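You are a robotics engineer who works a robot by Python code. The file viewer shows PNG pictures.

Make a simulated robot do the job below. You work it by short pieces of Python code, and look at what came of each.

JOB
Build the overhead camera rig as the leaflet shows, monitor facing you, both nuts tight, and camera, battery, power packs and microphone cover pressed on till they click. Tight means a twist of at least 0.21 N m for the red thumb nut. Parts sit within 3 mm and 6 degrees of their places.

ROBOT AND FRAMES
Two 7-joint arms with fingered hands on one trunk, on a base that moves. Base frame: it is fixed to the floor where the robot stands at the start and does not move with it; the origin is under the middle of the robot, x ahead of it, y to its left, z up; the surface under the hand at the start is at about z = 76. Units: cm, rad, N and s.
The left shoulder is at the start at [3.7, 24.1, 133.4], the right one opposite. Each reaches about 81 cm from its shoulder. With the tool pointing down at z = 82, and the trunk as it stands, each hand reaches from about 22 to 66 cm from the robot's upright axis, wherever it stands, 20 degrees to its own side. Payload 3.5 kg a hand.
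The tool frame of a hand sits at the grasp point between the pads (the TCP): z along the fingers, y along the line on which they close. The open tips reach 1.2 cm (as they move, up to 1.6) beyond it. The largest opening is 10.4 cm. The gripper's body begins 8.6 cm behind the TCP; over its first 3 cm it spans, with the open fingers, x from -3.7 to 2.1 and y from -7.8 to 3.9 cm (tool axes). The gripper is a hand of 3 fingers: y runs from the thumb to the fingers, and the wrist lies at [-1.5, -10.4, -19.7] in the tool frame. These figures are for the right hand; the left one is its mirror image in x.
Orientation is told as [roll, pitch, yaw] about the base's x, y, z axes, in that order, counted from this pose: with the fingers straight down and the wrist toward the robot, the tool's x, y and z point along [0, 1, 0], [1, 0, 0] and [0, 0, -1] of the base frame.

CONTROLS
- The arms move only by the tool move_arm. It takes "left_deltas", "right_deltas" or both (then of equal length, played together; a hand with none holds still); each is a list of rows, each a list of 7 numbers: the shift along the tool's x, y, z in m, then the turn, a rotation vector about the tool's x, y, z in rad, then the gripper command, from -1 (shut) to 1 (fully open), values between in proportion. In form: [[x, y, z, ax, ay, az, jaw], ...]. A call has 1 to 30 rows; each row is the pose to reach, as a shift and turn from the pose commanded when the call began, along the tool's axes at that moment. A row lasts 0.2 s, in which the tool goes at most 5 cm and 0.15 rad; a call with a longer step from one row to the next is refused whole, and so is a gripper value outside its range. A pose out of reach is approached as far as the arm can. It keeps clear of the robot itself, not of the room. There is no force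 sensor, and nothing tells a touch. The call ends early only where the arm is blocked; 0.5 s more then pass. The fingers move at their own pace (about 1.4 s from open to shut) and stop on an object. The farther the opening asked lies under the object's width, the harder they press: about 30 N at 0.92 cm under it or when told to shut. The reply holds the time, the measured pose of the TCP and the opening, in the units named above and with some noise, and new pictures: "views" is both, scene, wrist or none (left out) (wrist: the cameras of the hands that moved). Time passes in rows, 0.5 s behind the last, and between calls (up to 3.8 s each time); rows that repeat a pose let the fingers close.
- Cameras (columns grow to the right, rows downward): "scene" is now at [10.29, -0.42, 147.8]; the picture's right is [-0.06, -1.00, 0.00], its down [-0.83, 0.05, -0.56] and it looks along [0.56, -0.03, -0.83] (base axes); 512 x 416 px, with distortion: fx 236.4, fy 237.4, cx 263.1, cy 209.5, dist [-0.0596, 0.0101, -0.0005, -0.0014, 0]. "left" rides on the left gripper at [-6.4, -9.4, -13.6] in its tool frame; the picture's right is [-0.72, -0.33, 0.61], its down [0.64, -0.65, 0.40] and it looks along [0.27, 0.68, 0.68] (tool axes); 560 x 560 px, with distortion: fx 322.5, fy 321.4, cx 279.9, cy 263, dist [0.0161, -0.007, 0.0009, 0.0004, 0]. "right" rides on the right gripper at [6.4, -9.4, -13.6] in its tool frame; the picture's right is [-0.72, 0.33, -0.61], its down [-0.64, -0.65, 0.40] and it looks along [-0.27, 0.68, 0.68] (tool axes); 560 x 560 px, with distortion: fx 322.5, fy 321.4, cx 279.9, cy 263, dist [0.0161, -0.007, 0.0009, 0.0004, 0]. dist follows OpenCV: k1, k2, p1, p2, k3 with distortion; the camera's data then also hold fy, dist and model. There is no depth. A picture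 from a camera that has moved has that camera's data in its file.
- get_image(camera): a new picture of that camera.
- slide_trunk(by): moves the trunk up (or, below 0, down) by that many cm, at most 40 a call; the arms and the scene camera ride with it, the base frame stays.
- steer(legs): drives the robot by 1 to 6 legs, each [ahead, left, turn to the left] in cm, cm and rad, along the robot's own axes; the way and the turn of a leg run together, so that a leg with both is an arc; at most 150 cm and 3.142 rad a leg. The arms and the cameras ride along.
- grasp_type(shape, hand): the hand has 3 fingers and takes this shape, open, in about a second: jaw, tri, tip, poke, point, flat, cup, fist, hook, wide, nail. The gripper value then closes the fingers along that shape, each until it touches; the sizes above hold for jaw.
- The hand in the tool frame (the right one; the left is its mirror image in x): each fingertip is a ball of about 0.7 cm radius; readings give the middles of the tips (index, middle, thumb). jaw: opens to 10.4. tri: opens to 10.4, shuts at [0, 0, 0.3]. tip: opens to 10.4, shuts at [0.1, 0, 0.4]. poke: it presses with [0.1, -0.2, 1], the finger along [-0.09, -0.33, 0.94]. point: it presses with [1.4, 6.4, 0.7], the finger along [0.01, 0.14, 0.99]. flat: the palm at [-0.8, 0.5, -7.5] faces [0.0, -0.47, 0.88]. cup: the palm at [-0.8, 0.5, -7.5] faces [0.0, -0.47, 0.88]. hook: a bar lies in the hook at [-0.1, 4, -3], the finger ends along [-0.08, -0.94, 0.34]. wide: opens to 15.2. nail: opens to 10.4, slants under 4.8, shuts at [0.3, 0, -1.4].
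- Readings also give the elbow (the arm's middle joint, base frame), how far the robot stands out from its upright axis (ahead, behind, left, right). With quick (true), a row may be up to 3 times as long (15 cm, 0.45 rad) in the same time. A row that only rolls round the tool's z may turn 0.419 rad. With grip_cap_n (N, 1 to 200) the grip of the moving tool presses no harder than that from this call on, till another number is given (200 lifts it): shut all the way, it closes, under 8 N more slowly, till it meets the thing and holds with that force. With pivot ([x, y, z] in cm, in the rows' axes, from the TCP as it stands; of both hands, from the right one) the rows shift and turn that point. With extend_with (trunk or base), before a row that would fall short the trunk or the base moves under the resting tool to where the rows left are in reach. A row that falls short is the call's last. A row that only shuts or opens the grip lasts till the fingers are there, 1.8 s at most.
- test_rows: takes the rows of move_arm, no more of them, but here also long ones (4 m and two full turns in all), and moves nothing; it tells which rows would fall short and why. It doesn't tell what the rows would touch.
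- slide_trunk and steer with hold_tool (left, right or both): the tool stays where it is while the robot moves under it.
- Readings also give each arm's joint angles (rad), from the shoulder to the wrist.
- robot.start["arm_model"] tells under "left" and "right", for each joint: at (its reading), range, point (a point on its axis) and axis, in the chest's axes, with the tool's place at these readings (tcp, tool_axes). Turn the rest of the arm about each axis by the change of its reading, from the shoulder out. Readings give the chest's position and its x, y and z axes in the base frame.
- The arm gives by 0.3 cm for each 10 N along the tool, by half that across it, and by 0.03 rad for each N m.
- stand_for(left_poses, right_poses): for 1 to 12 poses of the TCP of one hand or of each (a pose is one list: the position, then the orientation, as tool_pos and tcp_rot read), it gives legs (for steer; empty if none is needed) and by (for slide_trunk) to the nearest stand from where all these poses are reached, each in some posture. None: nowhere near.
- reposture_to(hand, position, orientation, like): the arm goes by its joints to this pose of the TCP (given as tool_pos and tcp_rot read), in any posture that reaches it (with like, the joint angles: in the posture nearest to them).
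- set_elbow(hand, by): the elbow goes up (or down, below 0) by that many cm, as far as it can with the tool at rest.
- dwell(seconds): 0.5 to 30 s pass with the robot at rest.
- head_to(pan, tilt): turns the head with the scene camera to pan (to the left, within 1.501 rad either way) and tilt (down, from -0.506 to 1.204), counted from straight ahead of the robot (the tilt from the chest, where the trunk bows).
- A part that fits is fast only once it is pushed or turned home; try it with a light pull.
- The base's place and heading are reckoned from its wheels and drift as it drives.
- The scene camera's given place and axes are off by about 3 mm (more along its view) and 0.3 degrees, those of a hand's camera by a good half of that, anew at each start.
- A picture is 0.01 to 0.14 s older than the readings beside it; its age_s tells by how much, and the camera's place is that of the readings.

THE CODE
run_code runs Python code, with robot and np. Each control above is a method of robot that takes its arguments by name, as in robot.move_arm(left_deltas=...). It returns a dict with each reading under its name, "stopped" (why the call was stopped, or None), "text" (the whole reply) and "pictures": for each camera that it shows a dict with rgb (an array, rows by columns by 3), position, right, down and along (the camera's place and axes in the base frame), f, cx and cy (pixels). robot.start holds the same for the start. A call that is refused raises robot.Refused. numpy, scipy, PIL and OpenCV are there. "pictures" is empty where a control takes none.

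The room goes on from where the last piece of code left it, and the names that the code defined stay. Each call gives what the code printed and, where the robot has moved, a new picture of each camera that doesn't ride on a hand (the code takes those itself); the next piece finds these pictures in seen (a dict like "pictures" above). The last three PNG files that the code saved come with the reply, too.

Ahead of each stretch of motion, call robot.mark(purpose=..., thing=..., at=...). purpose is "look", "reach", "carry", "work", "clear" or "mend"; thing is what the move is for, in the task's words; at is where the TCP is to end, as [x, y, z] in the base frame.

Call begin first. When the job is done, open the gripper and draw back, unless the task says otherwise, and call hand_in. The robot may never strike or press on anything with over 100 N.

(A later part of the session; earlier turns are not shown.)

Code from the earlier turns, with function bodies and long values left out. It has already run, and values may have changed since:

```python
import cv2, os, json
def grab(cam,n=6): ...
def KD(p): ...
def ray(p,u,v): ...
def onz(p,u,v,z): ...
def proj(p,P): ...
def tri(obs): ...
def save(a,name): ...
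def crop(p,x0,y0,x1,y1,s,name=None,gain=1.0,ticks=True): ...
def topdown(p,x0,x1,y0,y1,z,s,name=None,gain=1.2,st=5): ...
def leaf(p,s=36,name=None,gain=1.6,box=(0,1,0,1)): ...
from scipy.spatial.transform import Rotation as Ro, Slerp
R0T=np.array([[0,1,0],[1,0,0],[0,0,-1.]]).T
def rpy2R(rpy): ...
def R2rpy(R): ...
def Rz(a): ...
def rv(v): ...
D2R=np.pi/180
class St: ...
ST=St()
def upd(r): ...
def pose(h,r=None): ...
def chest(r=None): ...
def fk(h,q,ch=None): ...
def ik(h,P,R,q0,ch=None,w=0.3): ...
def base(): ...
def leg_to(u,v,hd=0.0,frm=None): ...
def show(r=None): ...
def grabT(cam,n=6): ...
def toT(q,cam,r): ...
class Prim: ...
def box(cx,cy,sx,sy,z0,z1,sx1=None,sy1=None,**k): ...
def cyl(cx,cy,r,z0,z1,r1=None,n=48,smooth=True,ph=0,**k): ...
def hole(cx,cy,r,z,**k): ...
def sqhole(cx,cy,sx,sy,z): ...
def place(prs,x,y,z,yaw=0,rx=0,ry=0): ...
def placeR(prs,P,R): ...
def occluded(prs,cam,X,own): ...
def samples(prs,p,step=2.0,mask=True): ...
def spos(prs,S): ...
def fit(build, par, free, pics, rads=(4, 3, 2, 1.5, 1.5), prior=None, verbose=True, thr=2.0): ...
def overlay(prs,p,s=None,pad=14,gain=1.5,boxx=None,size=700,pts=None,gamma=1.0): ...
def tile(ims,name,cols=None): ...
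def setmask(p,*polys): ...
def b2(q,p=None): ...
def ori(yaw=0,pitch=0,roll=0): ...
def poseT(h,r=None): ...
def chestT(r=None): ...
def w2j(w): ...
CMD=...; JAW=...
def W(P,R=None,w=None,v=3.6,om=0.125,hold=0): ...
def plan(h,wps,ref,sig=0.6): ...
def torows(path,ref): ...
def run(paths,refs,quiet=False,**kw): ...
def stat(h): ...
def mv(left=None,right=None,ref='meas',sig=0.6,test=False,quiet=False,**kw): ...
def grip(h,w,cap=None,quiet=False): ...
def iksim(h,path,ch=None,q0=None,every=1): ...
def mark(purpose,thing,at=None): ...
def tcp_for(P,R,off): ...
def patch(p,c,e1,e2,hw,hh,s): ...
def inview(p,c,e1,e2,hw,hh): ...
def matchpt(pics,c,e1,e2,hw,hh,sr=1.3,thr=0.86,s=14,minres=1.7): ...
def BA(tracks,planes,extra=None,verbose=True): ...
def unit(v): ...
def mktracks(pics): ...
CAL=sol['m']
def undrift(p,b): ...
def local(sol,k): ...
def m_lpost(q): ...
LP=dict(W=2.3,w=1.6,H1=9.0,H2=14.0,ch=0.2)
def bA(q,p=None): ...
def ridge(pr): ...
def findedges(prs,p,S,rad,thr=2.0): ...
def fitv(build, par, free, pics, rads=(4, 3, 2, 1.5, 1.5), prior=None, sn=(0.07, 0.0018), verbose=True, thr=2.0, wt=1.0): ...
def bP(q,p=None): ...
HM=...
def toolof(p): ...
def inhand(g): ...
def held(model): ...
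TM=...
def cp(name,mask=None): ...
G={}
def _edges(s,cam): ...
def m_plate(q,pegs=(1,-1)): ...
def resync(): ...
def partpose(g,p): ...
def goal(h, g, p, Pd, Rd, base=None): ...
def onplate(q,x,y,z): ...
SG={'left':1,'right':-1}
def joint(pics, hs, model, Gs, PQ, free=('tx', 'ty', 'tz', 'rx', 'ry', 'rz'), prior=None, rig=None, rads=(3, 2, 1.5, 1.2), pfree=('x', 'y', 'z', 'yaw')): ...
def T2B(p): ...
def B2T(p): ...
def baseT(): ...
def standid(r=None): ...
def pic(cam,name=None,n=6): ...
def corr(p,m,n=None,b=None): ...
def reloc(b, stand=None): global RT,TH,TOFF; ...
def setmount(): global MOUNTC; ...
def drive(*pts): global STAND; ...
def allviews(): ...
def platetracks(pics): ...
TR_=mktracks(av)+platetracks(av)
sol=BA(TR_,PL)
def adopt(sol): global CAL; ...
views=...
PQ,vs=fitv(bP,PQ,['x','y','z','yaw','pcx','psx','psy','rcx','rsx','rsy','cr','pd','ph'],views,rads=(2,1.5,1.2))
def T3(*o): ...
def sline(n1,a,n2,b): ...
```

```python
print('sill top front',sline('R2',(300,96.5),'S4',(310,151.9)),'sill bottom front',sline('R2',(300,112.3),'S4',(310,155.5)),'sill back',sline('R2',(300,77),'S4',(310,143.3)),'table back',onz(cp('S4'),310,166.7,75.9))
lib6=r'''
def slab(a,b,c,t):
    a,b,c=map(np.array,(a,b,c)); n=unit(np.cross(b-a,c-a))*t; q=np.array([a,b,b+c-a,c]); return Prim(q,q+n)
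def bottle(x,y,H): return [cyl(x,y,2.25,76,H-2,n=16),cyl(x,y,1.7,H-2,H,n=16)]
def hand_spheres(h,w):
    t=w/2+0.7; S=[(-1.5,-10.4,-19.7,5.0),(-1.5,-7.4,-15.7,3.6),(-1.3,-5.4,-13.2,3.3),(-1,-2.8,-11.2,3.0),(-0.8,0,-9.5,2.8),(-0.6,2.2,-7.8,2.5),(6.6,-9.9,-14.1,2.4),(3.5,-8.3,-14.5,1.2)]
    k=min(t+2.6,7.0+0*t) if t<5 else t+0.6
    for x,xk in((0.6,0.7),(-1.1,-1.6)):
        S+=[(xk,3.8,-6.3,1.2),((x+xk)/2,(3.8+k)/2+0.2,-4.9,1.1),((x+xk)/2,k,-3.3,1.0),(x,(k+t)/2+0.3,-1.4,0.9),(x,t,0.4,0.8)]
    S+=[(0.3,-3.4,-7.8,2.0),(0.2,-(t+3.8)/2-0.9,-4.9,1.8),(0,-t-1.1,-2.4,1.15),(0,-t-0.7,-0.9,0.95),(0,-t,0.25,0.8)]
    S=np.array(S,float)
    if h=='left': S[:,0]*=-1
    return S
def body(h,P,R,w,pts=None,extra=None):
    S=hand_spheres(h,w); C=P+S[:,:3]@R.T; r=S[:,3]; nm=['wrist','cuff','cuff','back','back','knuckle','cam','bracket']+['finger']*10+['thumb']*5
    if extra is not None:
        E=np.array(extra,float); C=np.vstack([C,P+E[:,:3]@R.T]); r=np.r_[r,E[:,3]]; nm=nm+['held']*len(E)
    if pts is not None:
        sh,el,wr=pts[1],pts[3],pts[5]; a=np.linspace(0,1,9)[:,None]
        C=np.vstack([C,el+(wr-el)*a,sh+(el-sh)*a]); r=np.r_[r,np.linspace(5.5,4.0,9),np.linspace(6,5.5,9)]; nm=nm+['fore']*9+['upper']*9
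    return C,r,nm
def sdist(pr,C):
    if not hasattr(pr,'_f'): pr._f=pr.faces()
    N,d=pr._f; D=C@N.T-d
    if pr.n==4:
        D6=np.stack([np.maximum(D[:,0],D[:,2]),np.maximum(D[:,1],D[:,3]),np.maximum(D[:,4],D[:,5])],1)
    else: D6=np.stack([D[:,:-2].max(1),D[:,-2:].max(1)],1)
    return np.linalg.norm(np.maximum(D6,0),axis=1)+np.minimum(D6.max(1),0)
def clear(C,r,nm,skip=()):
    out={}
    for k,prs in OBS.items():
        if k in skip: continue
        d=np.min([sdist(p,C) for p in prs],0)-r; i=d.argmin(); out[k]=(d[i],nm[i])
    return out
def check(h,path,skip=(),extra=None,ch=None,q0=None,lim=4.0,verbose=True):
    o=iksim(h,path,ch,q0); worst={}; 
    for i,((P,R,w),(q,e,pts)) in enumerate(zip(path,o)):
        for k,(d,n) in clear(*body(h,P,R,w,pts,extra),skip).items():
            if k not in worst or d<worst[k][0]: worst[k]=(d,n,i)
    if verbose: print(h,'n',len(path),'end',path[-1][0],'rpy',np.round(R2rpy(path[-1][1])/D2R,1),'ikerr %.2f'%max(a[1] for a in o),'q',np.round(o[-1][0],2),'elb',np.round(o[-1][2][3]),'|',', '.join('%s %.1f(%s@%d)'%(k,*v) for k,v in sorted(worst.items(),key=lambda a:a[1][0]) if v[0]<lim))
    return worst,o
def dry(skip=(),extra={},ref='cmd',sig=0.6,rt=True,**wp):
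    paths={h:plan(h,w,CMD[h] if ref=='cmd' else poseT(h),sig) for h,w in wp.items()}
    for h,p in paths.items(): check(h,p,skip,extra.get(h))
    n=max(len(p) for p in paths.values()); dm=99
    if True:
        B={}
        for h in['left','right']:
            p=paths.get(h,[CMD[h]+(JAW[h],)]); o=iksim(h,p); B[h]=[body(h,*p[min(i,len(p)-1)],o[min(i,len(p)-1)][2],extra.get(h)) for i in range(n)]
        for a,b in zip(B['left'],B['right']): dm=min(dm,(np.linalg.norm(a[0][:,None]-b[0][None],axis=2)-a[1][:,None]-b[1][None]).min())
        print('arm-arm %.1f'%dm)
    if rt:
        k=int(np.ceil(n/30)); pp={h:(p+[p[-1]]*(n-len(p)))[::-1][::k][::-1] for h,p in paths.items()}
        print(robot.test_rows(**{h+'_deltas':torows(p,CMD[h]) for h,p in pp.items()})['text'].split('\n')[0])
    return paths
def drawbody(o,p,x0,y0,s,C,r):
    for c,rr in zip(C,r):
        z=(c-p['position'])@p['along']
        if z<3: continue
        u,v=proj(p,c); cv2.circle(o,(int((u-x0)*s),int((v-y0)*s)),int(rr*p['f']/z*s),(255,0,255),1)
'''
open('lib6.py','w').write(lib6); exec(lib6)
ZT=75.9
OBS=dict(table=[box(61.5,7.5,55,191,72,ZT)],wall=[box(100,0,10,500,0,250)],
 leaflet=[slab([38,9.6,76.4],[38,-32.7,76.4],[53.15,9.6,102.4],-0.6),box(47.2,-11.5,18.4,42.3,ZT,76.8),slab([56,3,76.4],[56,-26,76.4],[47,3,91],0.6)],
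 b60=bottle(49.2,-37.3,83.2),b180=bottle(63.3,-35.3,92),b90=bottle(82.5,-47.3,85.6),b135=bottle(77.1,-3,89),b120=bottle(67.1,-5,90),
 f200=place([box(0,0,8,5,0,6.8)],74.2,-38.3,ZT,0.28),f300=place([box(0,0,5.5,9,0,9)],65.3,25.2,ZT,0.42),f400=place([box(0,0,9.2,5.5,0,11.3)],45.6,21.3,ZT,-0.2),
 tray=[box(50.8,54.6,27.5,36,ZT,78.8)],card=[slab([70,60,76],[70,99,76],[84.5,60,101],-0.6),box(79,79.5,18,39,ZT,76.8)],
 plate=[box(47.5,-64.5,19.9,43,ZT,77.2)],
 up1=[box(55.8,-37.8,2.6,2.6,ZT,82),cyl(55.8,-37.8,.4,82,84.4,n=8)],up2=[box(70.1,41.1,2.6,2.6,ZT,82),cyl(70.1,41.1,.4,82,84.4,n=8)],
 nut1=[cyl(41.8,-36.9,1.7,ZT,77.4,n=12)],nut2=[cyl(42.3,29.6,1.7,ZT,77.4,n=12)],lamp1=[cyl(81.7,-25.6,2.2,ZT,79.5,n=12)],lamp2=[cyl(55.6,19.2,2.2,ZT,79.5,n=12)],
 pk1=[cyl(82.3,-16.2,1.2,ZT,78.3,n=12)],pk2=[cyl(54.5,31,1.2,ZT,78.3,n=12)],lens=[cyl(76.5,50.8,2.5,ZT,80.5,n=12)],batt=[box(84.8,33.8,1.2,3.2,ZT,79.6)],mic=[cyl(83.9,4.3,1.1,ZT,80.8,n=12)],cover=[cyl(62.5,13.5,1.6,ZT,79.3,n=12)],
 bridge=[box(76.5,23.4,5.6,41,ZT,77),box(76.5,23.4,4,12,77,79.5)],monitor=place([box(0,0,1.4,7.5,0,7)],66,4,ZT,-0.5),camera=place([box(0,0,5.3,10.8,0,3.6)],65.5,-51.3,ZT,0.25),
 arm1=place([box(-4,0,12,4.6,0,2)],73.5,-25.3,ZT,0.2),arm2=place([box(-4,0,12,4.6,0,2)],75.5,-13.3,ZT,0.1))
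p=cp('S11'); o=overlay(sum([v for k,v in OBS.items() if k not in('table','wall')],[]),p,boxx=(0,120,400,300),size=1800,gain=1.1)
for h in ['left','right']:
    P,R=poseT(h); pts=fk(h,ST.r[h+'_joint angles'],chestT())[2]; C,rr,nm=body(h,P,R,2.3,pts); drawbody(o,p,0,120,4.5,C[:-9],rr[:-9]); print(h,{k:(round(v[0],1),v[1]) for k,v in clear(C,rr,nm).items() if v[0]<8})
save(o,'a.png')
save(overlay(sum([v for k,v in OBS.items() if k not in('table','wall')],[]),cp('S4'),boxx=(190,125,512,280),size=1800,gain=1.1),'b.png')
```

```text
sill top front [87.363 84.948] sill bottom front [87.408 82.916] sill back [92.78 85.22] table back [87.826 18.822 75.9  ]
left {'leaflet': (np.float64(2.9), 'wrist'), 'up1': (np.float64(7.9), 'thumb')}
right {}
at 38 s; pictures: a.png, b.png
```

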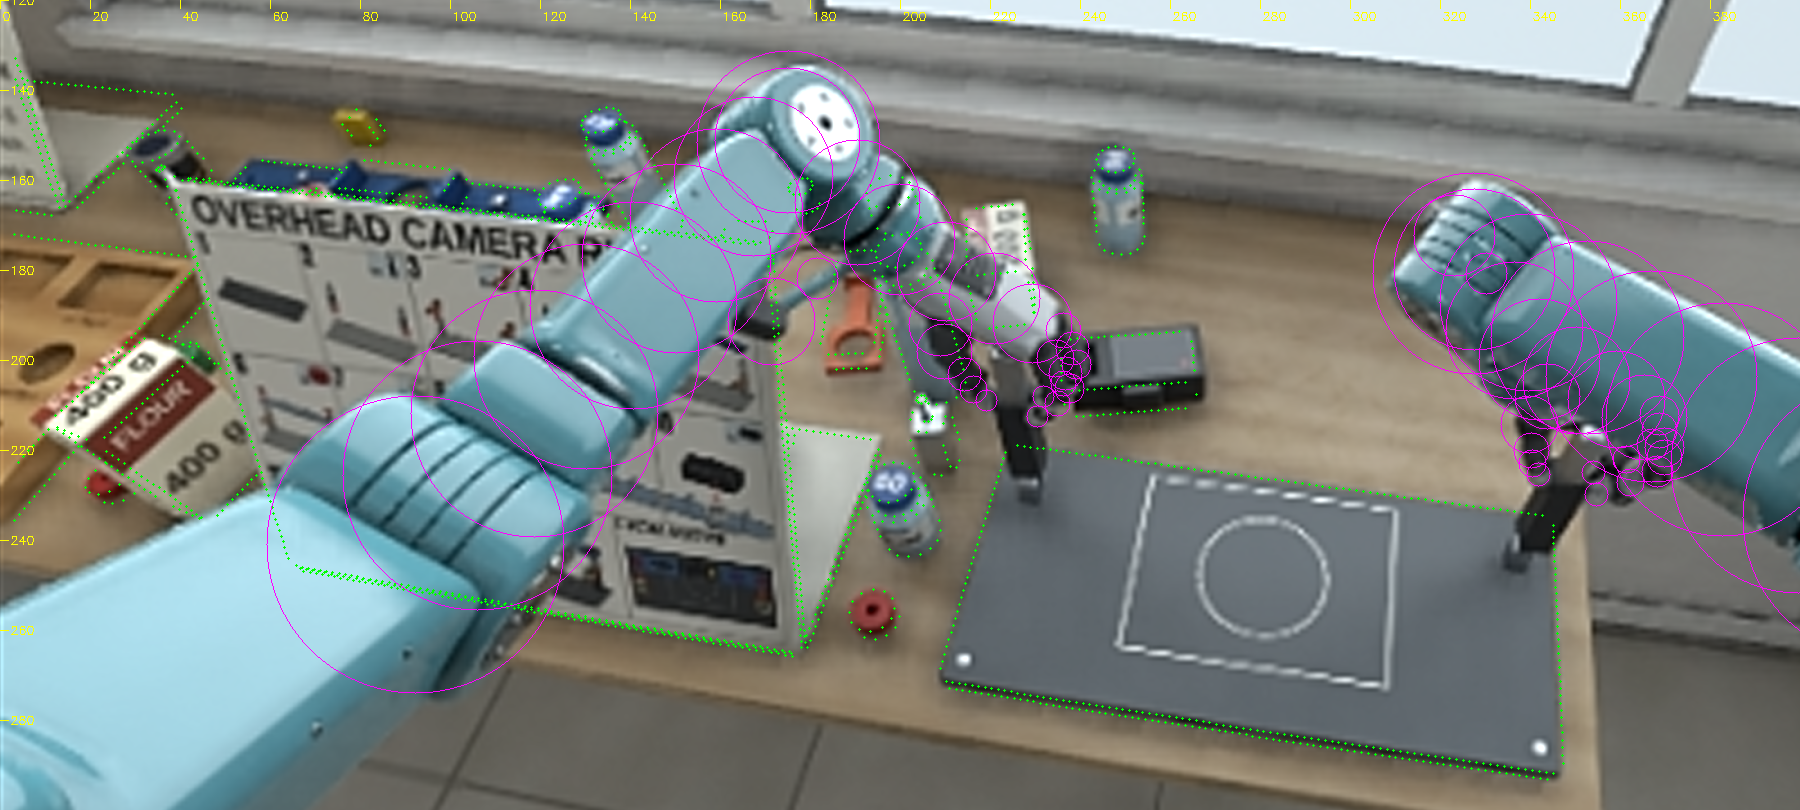

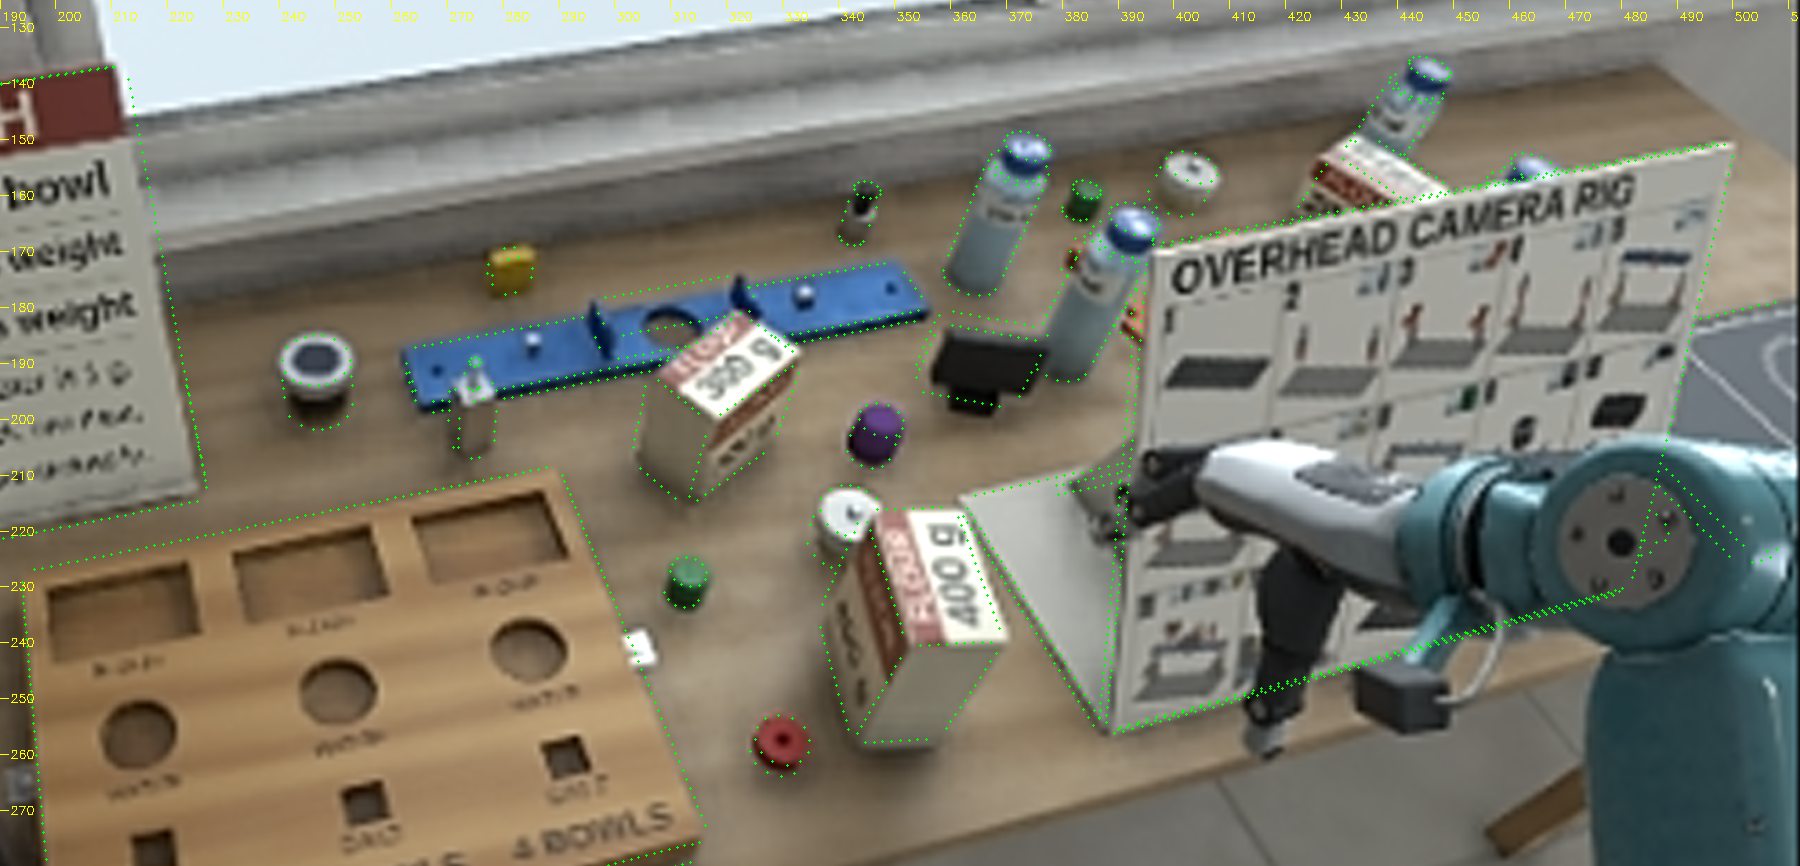

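```python
OBS['wall']=[box(97.5,0,10,500,0,250),box(91.4,-50,8,260,82.8,85.1)]
exec(open('lib6.py').read().replace('np.linspace(5.5,4.0,9)','np.linspace(5.0,3.6,9)'))
FL=R0T.copy()
src=open('lib4.py').read()
src=src.replace("ss=np.arange(-rad-2,rad+2.01,0.25)","ss=np.arange(-rad-6,rad+6.01,0.25)")
a=src.index("        g=prof[:,8:-8]"); b=src.index("    return q,nr,w")
src=src[:a]+'''        cen=np.abs(ss)<=rad; i=np.where(cen[None,:],prof,-1).argmax(1); a=np.arange(len(uv)); pkv=prof[a,i]
        idx=np.arange(len(ss))[None,:]; L=np.where(idx<i[:,None],prof,1e9).min(1); Rr=np.where(idx>i[:,None],prof,1e9).min(1)
        bg=np.maximum(L,Rr); th=bg+0.35*(pkv-bg); low=prof<th[:,None]
        lo=np.where(low&(idx<i[:,None]),idx,-1).max(1); hi=np.where(low&(idx>i[:,None]),idx,len(ss)).min(1)
        wt=np.where((idx>lo[:,None])&(idx<hi[:,None]),prof-th[:,None],0); c=(wt*ss).sum(1)/(wt.sum(1)+1e-9)
        q[rg]=uv+n*c[:,None]; w[rg]=(pkv-bg>10)*(np.abs(L-Rr)<0.6*(pkv-bg))*(np.abs(c)<rad+1)*np.sqrt(S[rg,4])*1.5
'''+src[b:src.index('def m_plate')]
exec(src)
PQ,vs=fitv(bP,PQ,['x','y','z','yaw','pcx','psx','psy','rcx','rsx','rsy','cr','pd','ph'],views,rads=(2,1.5,1.2))
PQ1,G1,vs,ms=joint([cp('L11',TM['left']),cp('R11',TM['right'])],['left','right'],m_lpost,G,PQ,prior=dict(tz=0.08))
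def perr(g,p,Q,tgt,yaw=0):
    Pp,Rp=partpose(g,p); e=Rz(-Q['yaw'])@(Pp-onplate(Q,*tgt)); a=Ro.from_matrix(Rp@Rz(-Q['yaw']-yaw)).as_rotvec()/D2R; print(p['cam'],'part rel. target',e,'deg',a); return e
for h,p in zip(['left','right'],vs): perr(G1[h],p,PQ1,(0,SG[h]*PQ['pd'],0),-np.pi/2)
P,R=goal('left',G1['left'],vs[0],onplate(PQ1,0,PQ['pd'],4.1),Rz(PQ1['yaw']))
wp=dict(left=[W(P,R)]); dry(**wp);
```

```text
fit: x=53.031(0.041), y=-64.542(0.037), z=77.158(0.050), yaw=-0.003(0.001), pcx=-5.520(0.011), psx=19.821(0.022), psy=42.965(0.047), rcx=-4.005(0.010), rsx=14.231(0.016), rsy=19.039(0.021), cr=4.726(0.006), pd=18.501(0.022), ph=3.000(0.021) | rms 0.17 n 3630
    L10 [0.042 0.084 0.061] [-0.2  0.9  0. ]
    R10 [-0.033  0.003 -0.034] [-2.9 -0.8  0. ]
    S10 [-0.005  0.022 -0.049] [-1.1  0.5 -0.1]
    L11 [ 0.078 -0.058  0.069] [ 3.4  0.2 -4. ]
    R11 [-0.03  -0.164 -0.111] [ 3.3  0.4 -0.8]
    R0 [-0.032 -0.097 -0.006] [-1.6  4.5 -1.1]
    R1 [0.058 0.061 0.021] [0.6 0.2 0.6]
fit: x=52.968(0.055), y=-64.487(0.054), z=77.108(0.052), yaw=-0.006(0.001), lefttx=0.327(0.014), leftty=-0.152(0.018), lefttz=8.392(0.049), leftrx=0.003(0.003), leftry=0.014(0.001), leftrz=-0.028(0.005), righttx=-0.192(0.013), rightty=-0.231(0.017), righttz=8.302(0.046), rightrx=0.003(0.002), rightry=-0.010(0.001), rightrz=0.026(0.003) | rms 0.22 n 1607
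    L11 [ 0.105 -0.022  0.04 ] [ 4.   1.8 -2.1]
    R11 [-0.009 -0.083 -0.079] [1.  1.4 0.4]
left part rel. target [ 0.    -0.224  4.318] deg [-0.164 -0.254  1.493]
right part rel. target [-0.113 -0.125  4.46 ] deg [-0.195 -0.176  1.427]
left n 14 end [ 53.372 -46.121  89.815] rpy [-0.9 -0.1 -2. ] ikerr 0.00 q [ 0.28  0.13 -0.22  1.64  0.07 -1.2   0.21] elb [ 16. -38. 105.] | leaflet 2.9(wrist@1)
arm-arm 15.4
every row is in reach
at 38 s; pictures: scene
```

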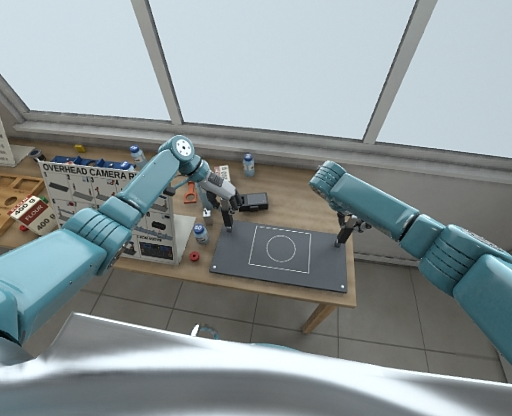

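```python
PQ.update(pd=18.5,ph=3.0,rcx=-4.0,pcx=-5.52)
mark('mend','left lower post, wrist away from the leaflet',P)
P2,R2=goal('right',G1['right'],vs[1],onplate(PQ1,0,-PQ['pd'],3.6),Rz(PQ1['yaw']-np.pi/2))
mv(left=[W(P,R)],right=[W(P2,R2,v=0.5)],ref='cmd')
```

```text
left t=41.4 [ 53.352 -46.062  89.83 ] rpy [-0.63   0.    -1.773] dev [-0.02   0.059  0.015] drot(mrad) [4. 1. 5.] w 1.83 elb [ 16. -36. 106.] q [ 0.3   0.22 -0.32  1.64  0.11 -1.2   0.32]
right t=41.4 [ 53.101 -83.155  88.96 ] rpy [  0.63    0.    -88.691] dev [-0.035  0.108 -0.047] drot(mrad) [-1. -2.  3.] w 1.86 elb [ 31. -91. 116.] q [ 0.96  0.14 -1.26  1.    0.46 -1.84  2.36]
at 41 s; pictures: scene
```

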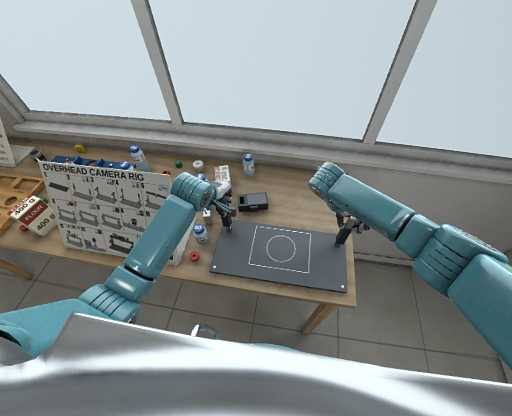

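```python
pic('left','L12');pic('right','R12')
PQ1,G1,vs,ms=joint([cp('L12',TM['left']),cp('R12',TM['right'])],['left','right'],m_lpost,G1,PQ,prior=dict(tz=0.08))
perr(G1['left'],vs[0],PQ1,(0,18.5,0));perr(G1['right'],vs[1],PQ1,(0,-18.5,0),-np.pi/2)
tile([overlay(ms[0],vs[0],boxx=(300,280,460,440),size=800,gain=1.8),overlay(ms[1],vs[1],boxx=(100,280,260,440),size=800,gain=1.3)],'a.png')
```

```text
fit: x=53.037(0.059), y=-64.656(0.063), z=76.789(0.067), yaw=-0.003(0.001), lefttx=0.337(0.015), leftty=-0.148(0.019), lefttz=8.442(0.051), leftrx=0.007(0.003), leftry=0.013(0.002), leftrz=-0.010(0.004), righttx=-0.188(0.012), rightty=-0.238(0.016), righttz=8.315(0.045), rightrx=0.005(0.002), rightry=-0.009(0.001), rightrz=0.025(0.003) | rms 0.22 n 1191
    L12 [ 0.049 -0.028 -0.081] [-2.5  5.   0.4]
    R12 [-0.087  0.026 -0.039] [-1.2 -1.2  0.7]
left part rel. target [-0.167  0.209  4.333] deg [-0.197  0.784 -1.081]
right part rel. target [0.026 0.467 3.692] deg [ 0.416 -0.274 -0.136]
at 41 s; pictures: a.png
```

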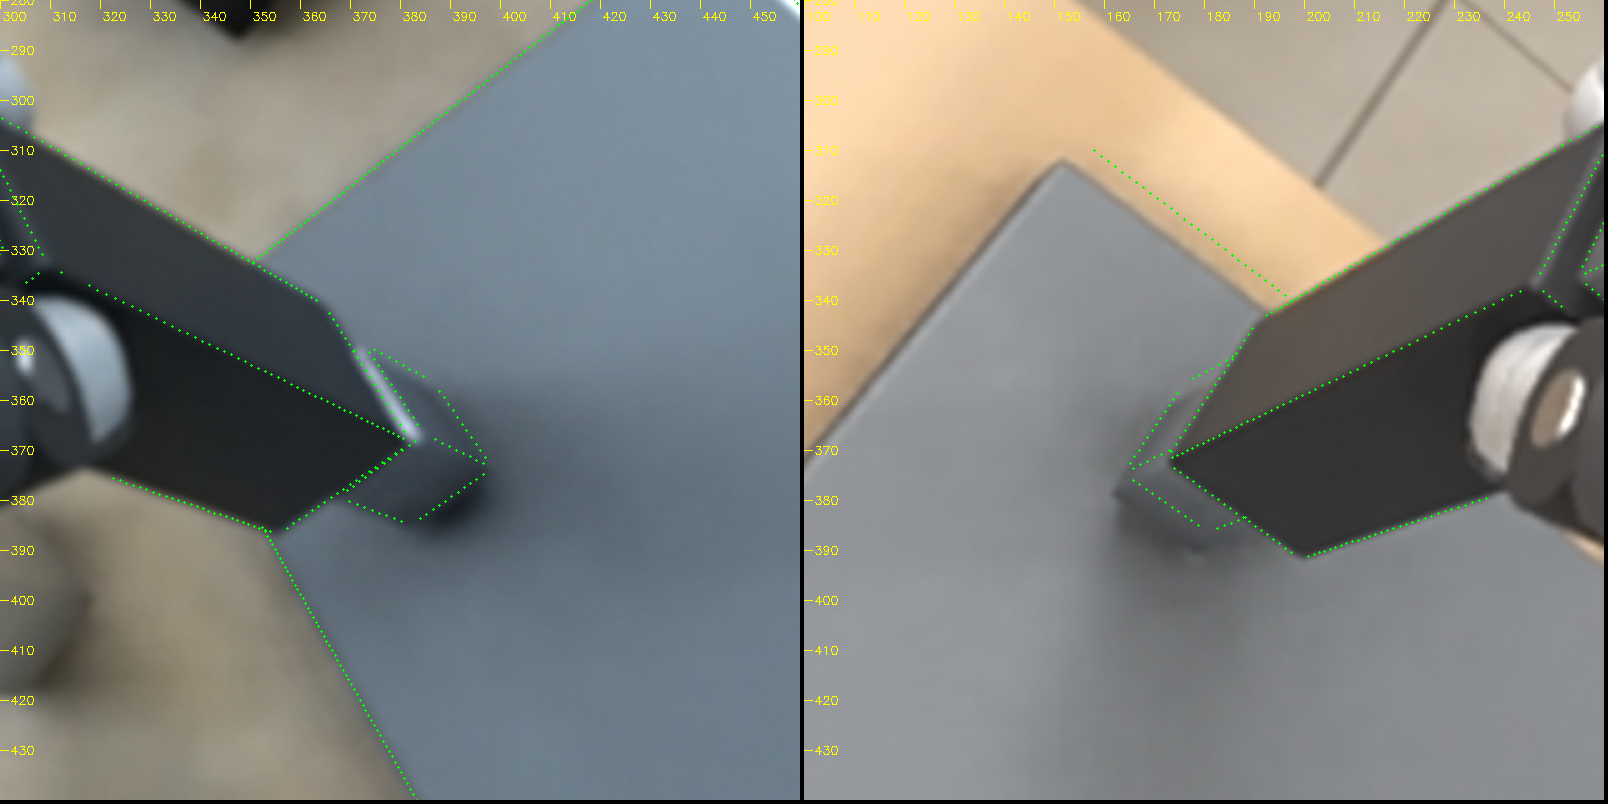

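```python
lib7=r'''
def samples(prs,p,step=2.0,mask=True):
    cam=p['position']; S=[]; H,Wd=p['rgb'].shape[:2]
    for k,pr in enumerate(prs):
        E=pr.edges(cam) if (pr.use or pr.hole) else []
        if not E: continue
        uv=proj(p,pr.V)
        for i,j in E:
            L3=np.linalg.norm(pr.V[i]-pr.V[j]); ns=int(L3/3)+1
            if ns==1: ls=[np.linalg.norm(uv[i]-uv[j])]
            else:
                Xs=pr.V[i]+np.linspace(0,1,ns+1)[:,None]*(pr.V[j]-pr.V[i]); ls=np.linalg.norm(np.diff(proj(p,Xs),axis=0),axis=1)
            for a,l in enumerate(ls):
                if l>300: continue
                m=max(1,int(l/step))
                for t in (np.arange(m)+.5)/m:
                    if (not pr.smooth or abs(i-j)==pr.n) and ((a==0 and t*l<1.2) or (a==ns-1 and (1-t)*l<1.2)): continue
                    S.append((k,i,j,(a+t)/ns,min(1,l/m/step)))
    if not S: return np.zeros((0,5))
    S=np.array(S); X,_=spos(prs,S); uv=proj(p,X); D=X-cam
    ok=(uv[:,0]>3)&(uv[:,0]<Wd-4)&(uv[:,1]>3)&(uv[:,1]<H-4)&(D@p['along']>0.5*np.linalg.norm(D,axis=1))
    S,X,uv=S[ok],X[ok],uv[ok]
    if len(S)==0: return S
    ok=~occluded(prs,cam,X,S[:,0])
    if mask and p.get('mask') is not None:
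        u=np.clip(uv.round().astype(int),0,[Wd-1,H-1]); ok&=p['mask'][u[:,1],u[:,0]]==0
    return S[ok]
def mute(prs):
    for p in prs: p.use=''; p.hole=False
    return prs
def locate(p,rig,occ=None,rads=(8,6,4,3,2,1.5),sn=(.12,.003),verbose=True):
    prs=rig if occ is None else rig+mute(occ)
    _,v=fitv(lambda q,pp:prs,{},[],[p],rads=rads,sn=sn,verbose=verbose); return v[0]
def rigprims(): return bP(PQ)+sum(RIG.values(),[])
'''
open('lib7.py','w').write(lib7); exec(lib7); RIG={}
vs=[];ms=[]
for h,n in [('left','L12'),('right','R12')]:
    p=cp(n,TM[h]); G[h]=fit(held(m_lpost),G1[h],['tx','ty','tz','rx','ry','rz'],[p],prior=dict(tz=0.08),rads=(3,2,1.5,1.2))
    v=locate(cp(n,HM[h]),rigprims()); v['mask']=p['mask']; vs.append(v); ms.append(rigprims()+held(m_lpost)(G[h],v))
perr(G['left'],vs[0],PQ,(0,18.5,0));perr(G['right'],vs[1],PQ,(0,-18.5,0),-np.pi/2)
tile([overlay(ms[0],vs[0],boxx=(300,280,460,440),size=800,gain=1.8),overlay(ms[1],vs[1],boxx=(100,280,260,440),size=800,gain=1.3)],'a.png')
tile([overlay(m,p,boxx=(0,0,560,560),size=800,gain=1.3) for m,p in zip(ms,vs)],'b.png')
```

```text
fit: tx=0.347(0.019), ty=-0.139(0.024), tz=8.473(0.063), rx=0.008(0.003), ry=0.012(0.002), rz=-0.008(0.005) | rms 0.21 n 216
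fit:  | rms 0.26 n 397
    L12 [-0.274 -0.199 -0.225] [-5.2  6.9  2.4]
fit: tx=-0.187(0.015), ty=-0.239(0.020), tz=8.313(0.056), rx=0.005(0.003), ry=-0.008(0.002), rz=0.025(0.004) | rms 0.25 n 233
fit:  | rms 0.25 n 355
    R12 [ 0.169 -0.04  -0.046] [4.7 1.9 3.3]
left part rel. target [-0.107  0.208  4.27 ] deg [-0.157  1.072 -1.221]
right part rel. target [-0.059  0.075  3.562] deg [ 0.009 -0.383 -0.111]
at 41 s; pictures: a.png, b.png
```

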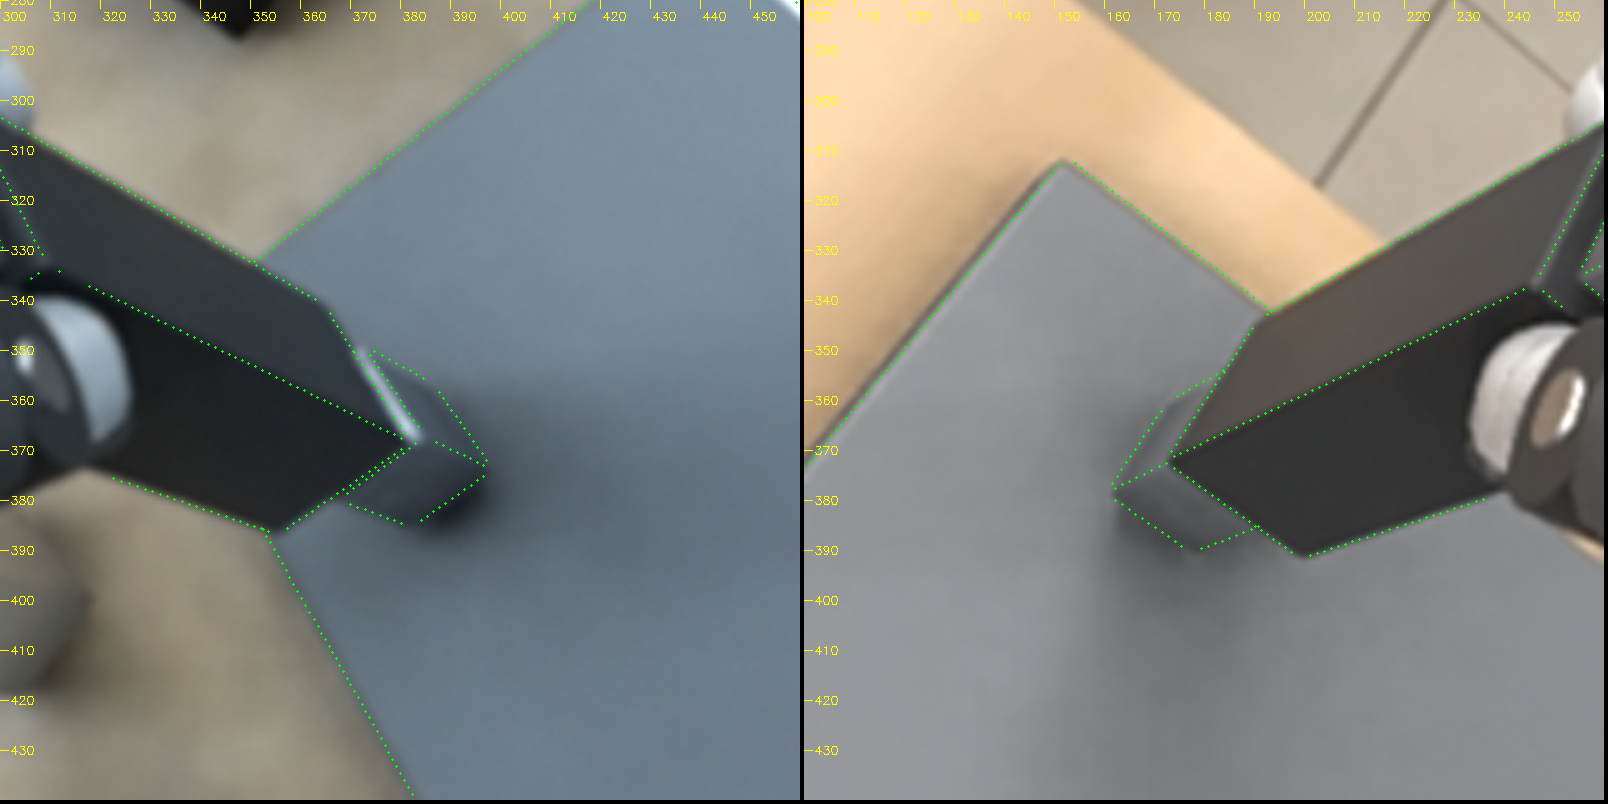

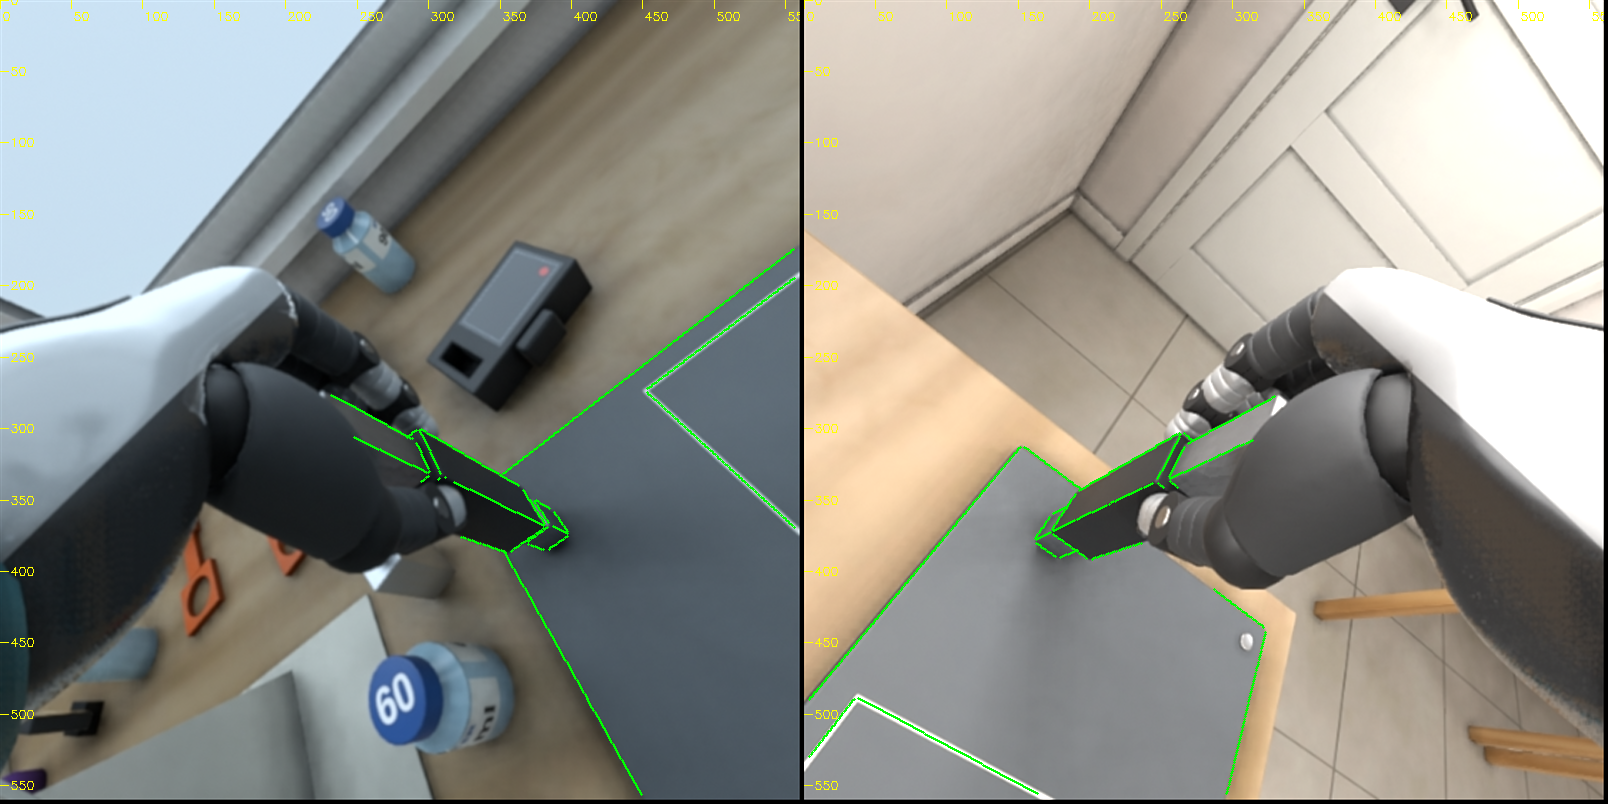

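```python
def locate(p,rig,occ=None,rads=(8,6,4,3,2,1.5),sn=(.12,.0025),verbose=True,wt=0.25):
    prs=rig if occ is None else rig+mute(occ)
    _,v=fitv(lambda q,pp:prs,{},[],[p],rads=rads,sn=sn,verbose=verbose,wt=wt); return v[0]
vs=[locate(cp(n,HM[h]),rigprims()) for h,n in [('left','L12'),('right','R12')]]
perr(G['left'],vs[0],PQ,(0,18.5,0));perr(G['right'],vs[1],PQ,(0,-18.5,0),-np.pi/2)
TG={}
for h,v,yw in zip(['left','right'],vs,(0,-np.pi/2)):
    TG[h]=goal(h,G[h],v,onplate(PQ,0,SG[h]*18.5,0),Rz(PQ['yaw']+yw)); print(TG[h][0]-CMD[h][0],R2rpy(TG[h][1])/D2R)
def above(h,dz): return TG[h][0]+[0,0,dz]
wp={h:[W(above(h,3.5),TG[h][1],v=0.6,hold=0.7),W(above(h,2.0),v=0.6)] for h in TG}
dry(**{h:wp[h]+[W(above(h,0))] for h in wp});
```

```text
fit:  | rms 0.11 n 395
    L12 [-0.118 -0.069 -0.264] [-0.6  1.6  1.6]
fit:  | rms 0.11 n 356
    R12 [ 0.104 -0.137  0.003] [1.2 2.6 1.3]
left part rel. target [-0.116  0.2    4.221] deg [-0.08   0.671 -1.226]
right part rel. target [-0.038  0.064  3.525] deg [ 0.158 -0.206 -0.171]
[ 0.022 -0.204 -4.217] [-0.767 -0.742 -0.806]
[ 0.069 -0.04  -3.525] [  0.324  -0.103 -88.671]
left n 7 end [ 53.394 -46.325  85.599] rpy [-0.8 -0.7 -0.8] ikerr 0.00 q [ 0.28  0.19 -0.33  1.51  0.06 -1.04  0.34] elb [ 16. -37. 105.] | 
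right n 6 end [ 53.205 -83.303  85.483] rpy [  0.3  -0.1 -88.7] ikerr 0.00 q [ 0.94  0.07 -1.28  0.81  0.44 -1.71  2.34] elb [ 31. -89. 115.] | 
arm-arm 14.9
every row is in reach
at 41 s; pictures: scene
```

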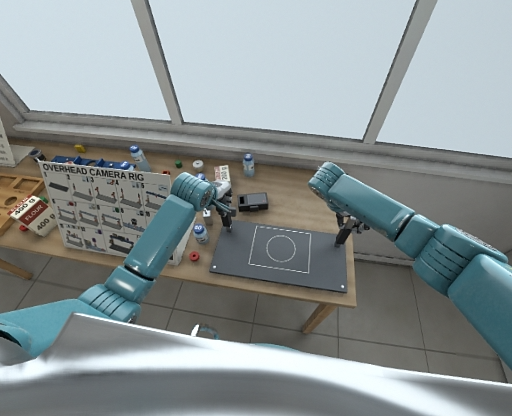

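```python
def dev(h): return poseT(h)[0]-CMD[h][0]
def refit(h,model,mask=None,name=None,free=('tx','ty','tz','rx','ry','rz'),prior=dict(tz=0.15),rads=(4,3,2,1.5,1.2),g=None):
    p=pic(h,name); p['mask']=None; setmask(p,TM[h] if mask is None else mask)
    return fit(held(model),g or G[h],list(free),[p],prior=prior,rads=rads),p
mark('carry','lower posts onto the pegs',above('left',0))
d0={h:dev(h) for h in TG}
mv(**wp,ref='cmd')
ims=[]
for h in TG:
    g,p=refit(h,m_lpost); print(h,dev(h)-d0[h]); ims.append(overlay(held(m_lpost)(G[h],p),p,size=800,pad=30,gain=1.6))
tile(ims,'a.png')
```

```text
left t=43.1 [ 53.4   -46.247  87.48 ] rpy [-0.63  -0.688 -0.971] dev [ 0.005  0.078 -0.119] drot(mrad) [ 2.  1. -3.] w 1.83 elb [ 16. -36. 105.] q [ 0.3   0.22 -0.35  1.58  0.08 -1.11  0.36]
right t=43.1 [ 53.089 -83.349  87.58 ] rpy [  0.63    0.057 -88.691] dev [-0.116 -0.046  0.097] drot(mrad) [ 3. -5. -0.] w 1.86 elb [ 31. -90. 115.] q [ 0.95  0.12 -1.26  0.93  0.45 -1.79  2.35]
fit: tx=0.349(0.020), ty=-0.300(0.025), tz=8.446(0.072), rx=0.025(0.004), ry=0.014(0.002), rz=-0.016(0.005) | rms 0.18 n 226
left [ 0.026  0.019 -0.133]
fit: tx=-0.207(0.017), ty=-0.392(0.022), tz=8.313(0.064), rx=0.023(0.003), ry=-0.011(0.002), rz=0.030(0.004) | rms 0.25 n 239
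right [-0.08  -0.153  0.145]
at 43 s; pictures: scene, a.png
```

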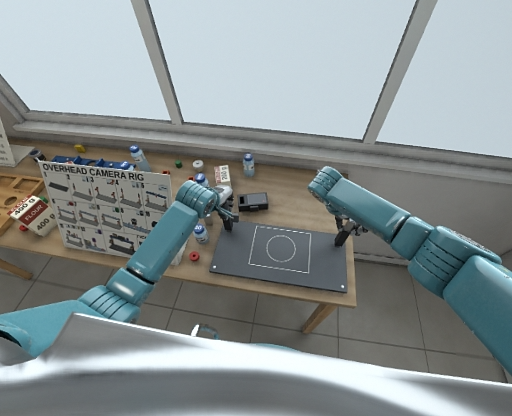

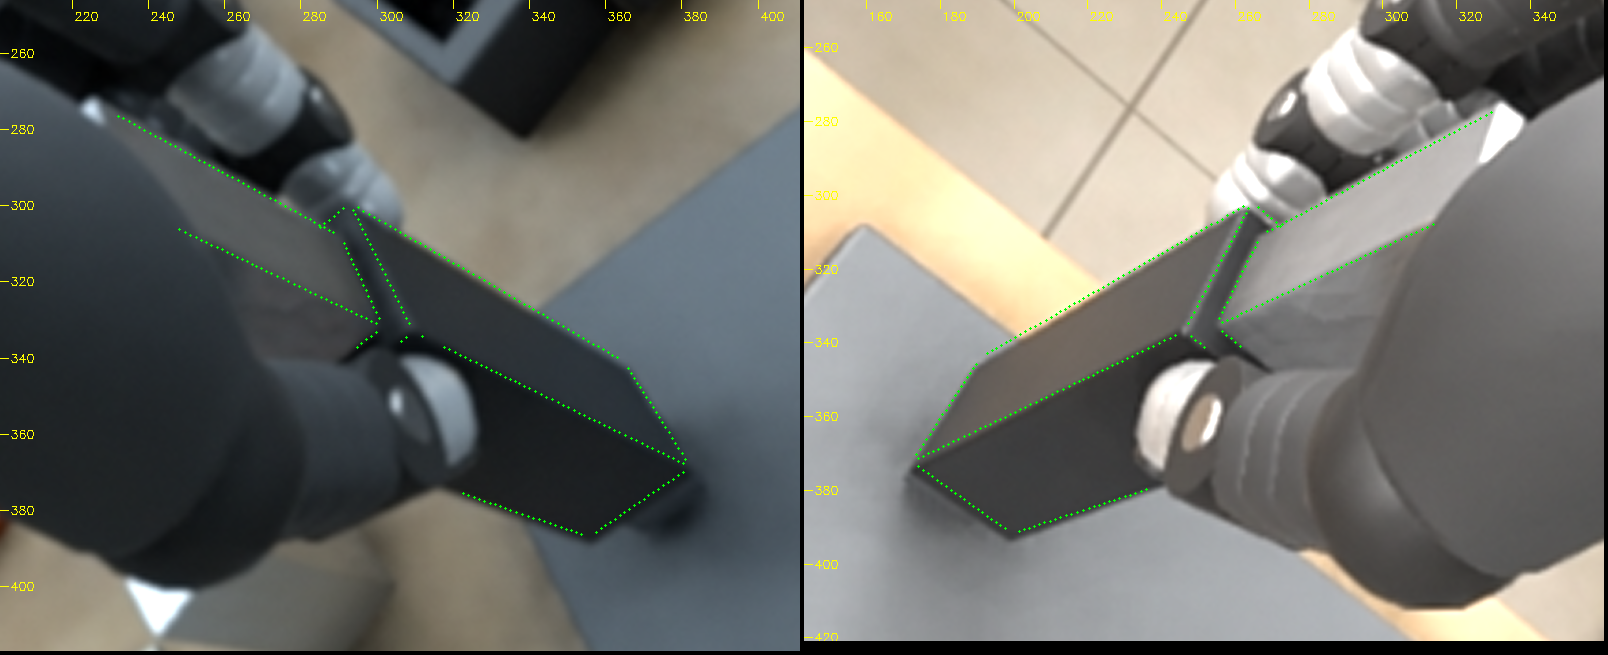

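```python
for h in TG: TG[h]=(TG[h][0]+TG[h][1]@[0,-0.15,0],TG[h][1])
mv(**{h:[W(above(h,1.6),v=0.6),W(above(h,-0.15),v=0.7)] for h in TG},ref='cmd')
ims=[]
for h,yw in zip(TG,(0,-np.pi/2)):
    g,p=refit(h,m_lpost,name=h[0].upper()+'14'); print(h,dev(h)-d0[h]); v=locate(cp(p['name'],HM[h]),rigprims(),held(m_lpost)(g,p)); perr(g,v,PQ,(0,SG[h]*18.5,0),yw)
    v['mask']=p['mask']; ims.append(overlay(place(m_lpost(LP),*onplate(PQ,0,SG[h]*18.5,0),PQ['yaw']),v,size=800,pad=30,gain=1.6))
tile(ims,'a.png')
```

```text
left t=44.4 [ 53.249 -46.189  85.58 ] rpy [-0.63  -1.031 -1.2  ] dev [0.005 0.134 0.133] drot(mrad) [ 2. -5. -7.] w 1.83 elb [ 16. -36. 105.] q [ 0.29  0.22 -0.36  1.52  0.07 -1.04  0.36]
right t=44.4 [ 53.309 -83.063  85.65 ] rpy [  0.802   0.115 -88.806] dev [0.108 0.09  0.318] drot(mrad) [ 4. -8. -2.] w 1.91 elb [ 31. -89. 115.] q [ 0.94  0.07 -1.27  0.82  0.43 -1.72  2.34]
fit: tx=0.344(0.020), ty=-0.205(0.027), tz=8.442(0.075), rx=0.016(0.004), ry=0.012(0.002), rz=-0.014(0.005) | rms 0.19 n 221
left [0.025 0.076 0.119]
fit:  | rms 0.09 n 384
    L14 [-0.061  0.002 -0.261] [-1.5  1.5  1.1]
left part rel. target [-0.097 -0.009  0.177] deg [-0.029  0.11  -0.218]
fit: tx=-0.261(0.018), ty=-0.218(0.024), tz=8.275(0.069), rx=-0.001(0.003), ry=-0.016(0.002), rz=0.026(0.005) | rms 0.25 n 230
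right [ 0.143 -0.018  0.365]
fit:  | rms 0.14 n 342
    R14 [-0.003 -0.092 -0.018] [1.2 1.8 2.1]
right part rel. target [0.066 0.135 0.367] deg [-0.178  0.081 -0.329]
at 44 s; pictures: scene, a.png
```

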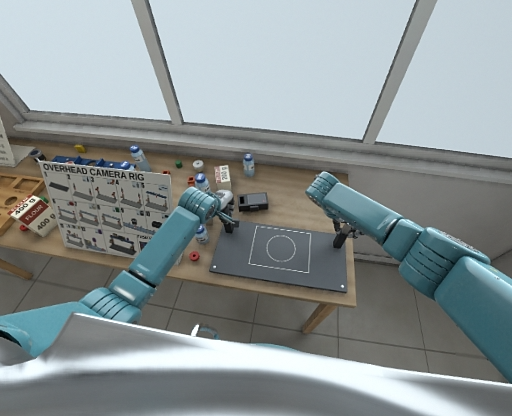

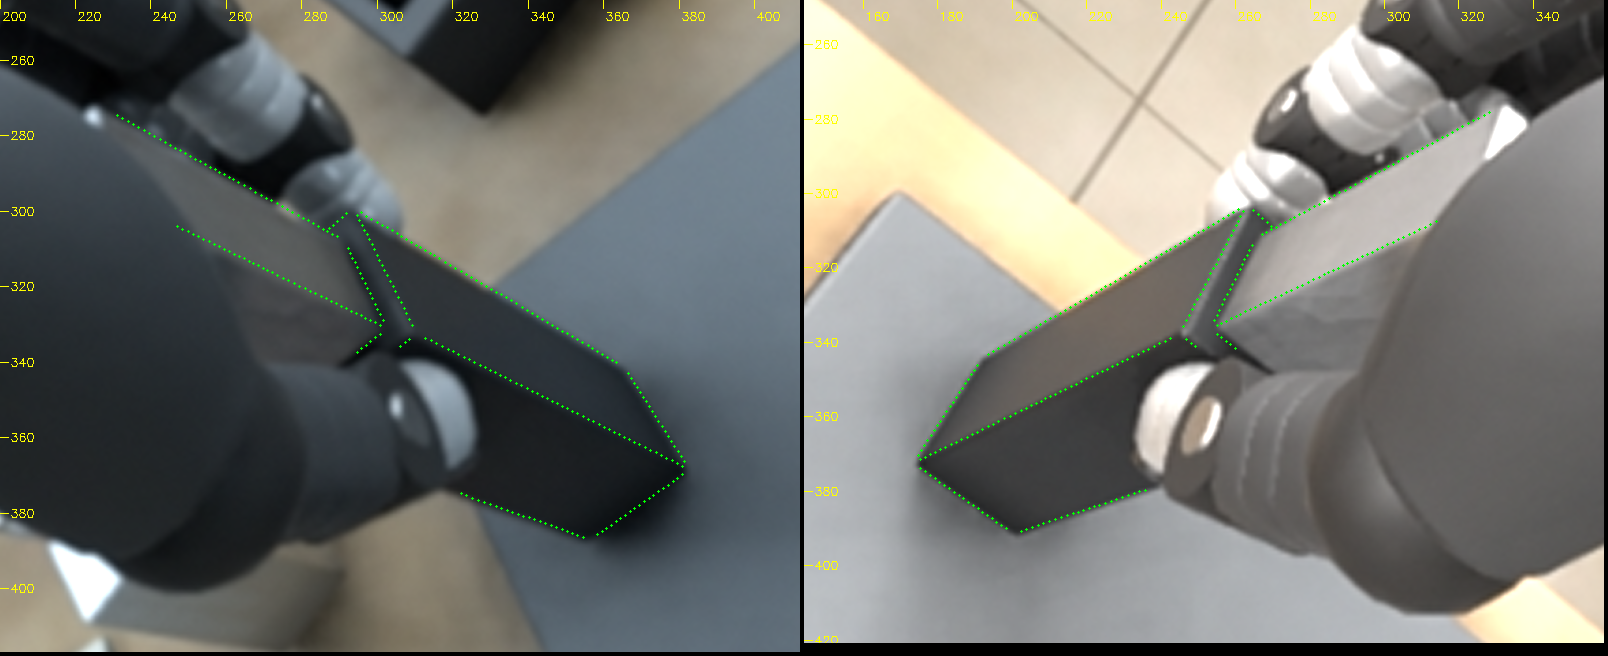

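```python
crop(cp('L11'),430,0,560,230,5,'a.png',1.4)
tile([crop(cp('L12'),0,340,240,560,5,gain=2.0),crop(cp('L14'),0,340,240,560,3,gain=2.0)],'b.png')
tile([crop(cp('S0'),140,305,330,360,6,gain=1.2),crop(cp('S4'),120,345,330,416,6,gain=1.2),crop(cp('S10'),160,310,320,365,6,gain=1.2)],'c.png',1)
for n,uv in [('S0',(265,333)),('S4',(262,359)),('S4',(160,380)),('S0',(185,331))]:
    p=cp(n); print(n,[onz(p,*uv,z)-p['org'] for z in (10,30,76)])
```

```text
S0 [array([25.138,  0.685, 10.   ]), array([22.982,  0.699, 30.   ]), array([18.024,  0.729, 76.   ])]
S4 [array([24.461, -4.801, 10.   ]), array([22.453, -4.36 , 30.   ]), array([17.835, -3.345, 76.   ])]
S4 [array([27.269, 45.765, 10.   ]), array([24.855, 38.9  , 30.   ]), array([19.304, 23.111, 76.   ])]
S0 [array([22.932, 43.097, 10.   ]), array([21.096, 36.956, 30.   ]), array([16.874, 22.833, 76.   ])]
at 44 s; pictures: a.png, b.png, c.png
```

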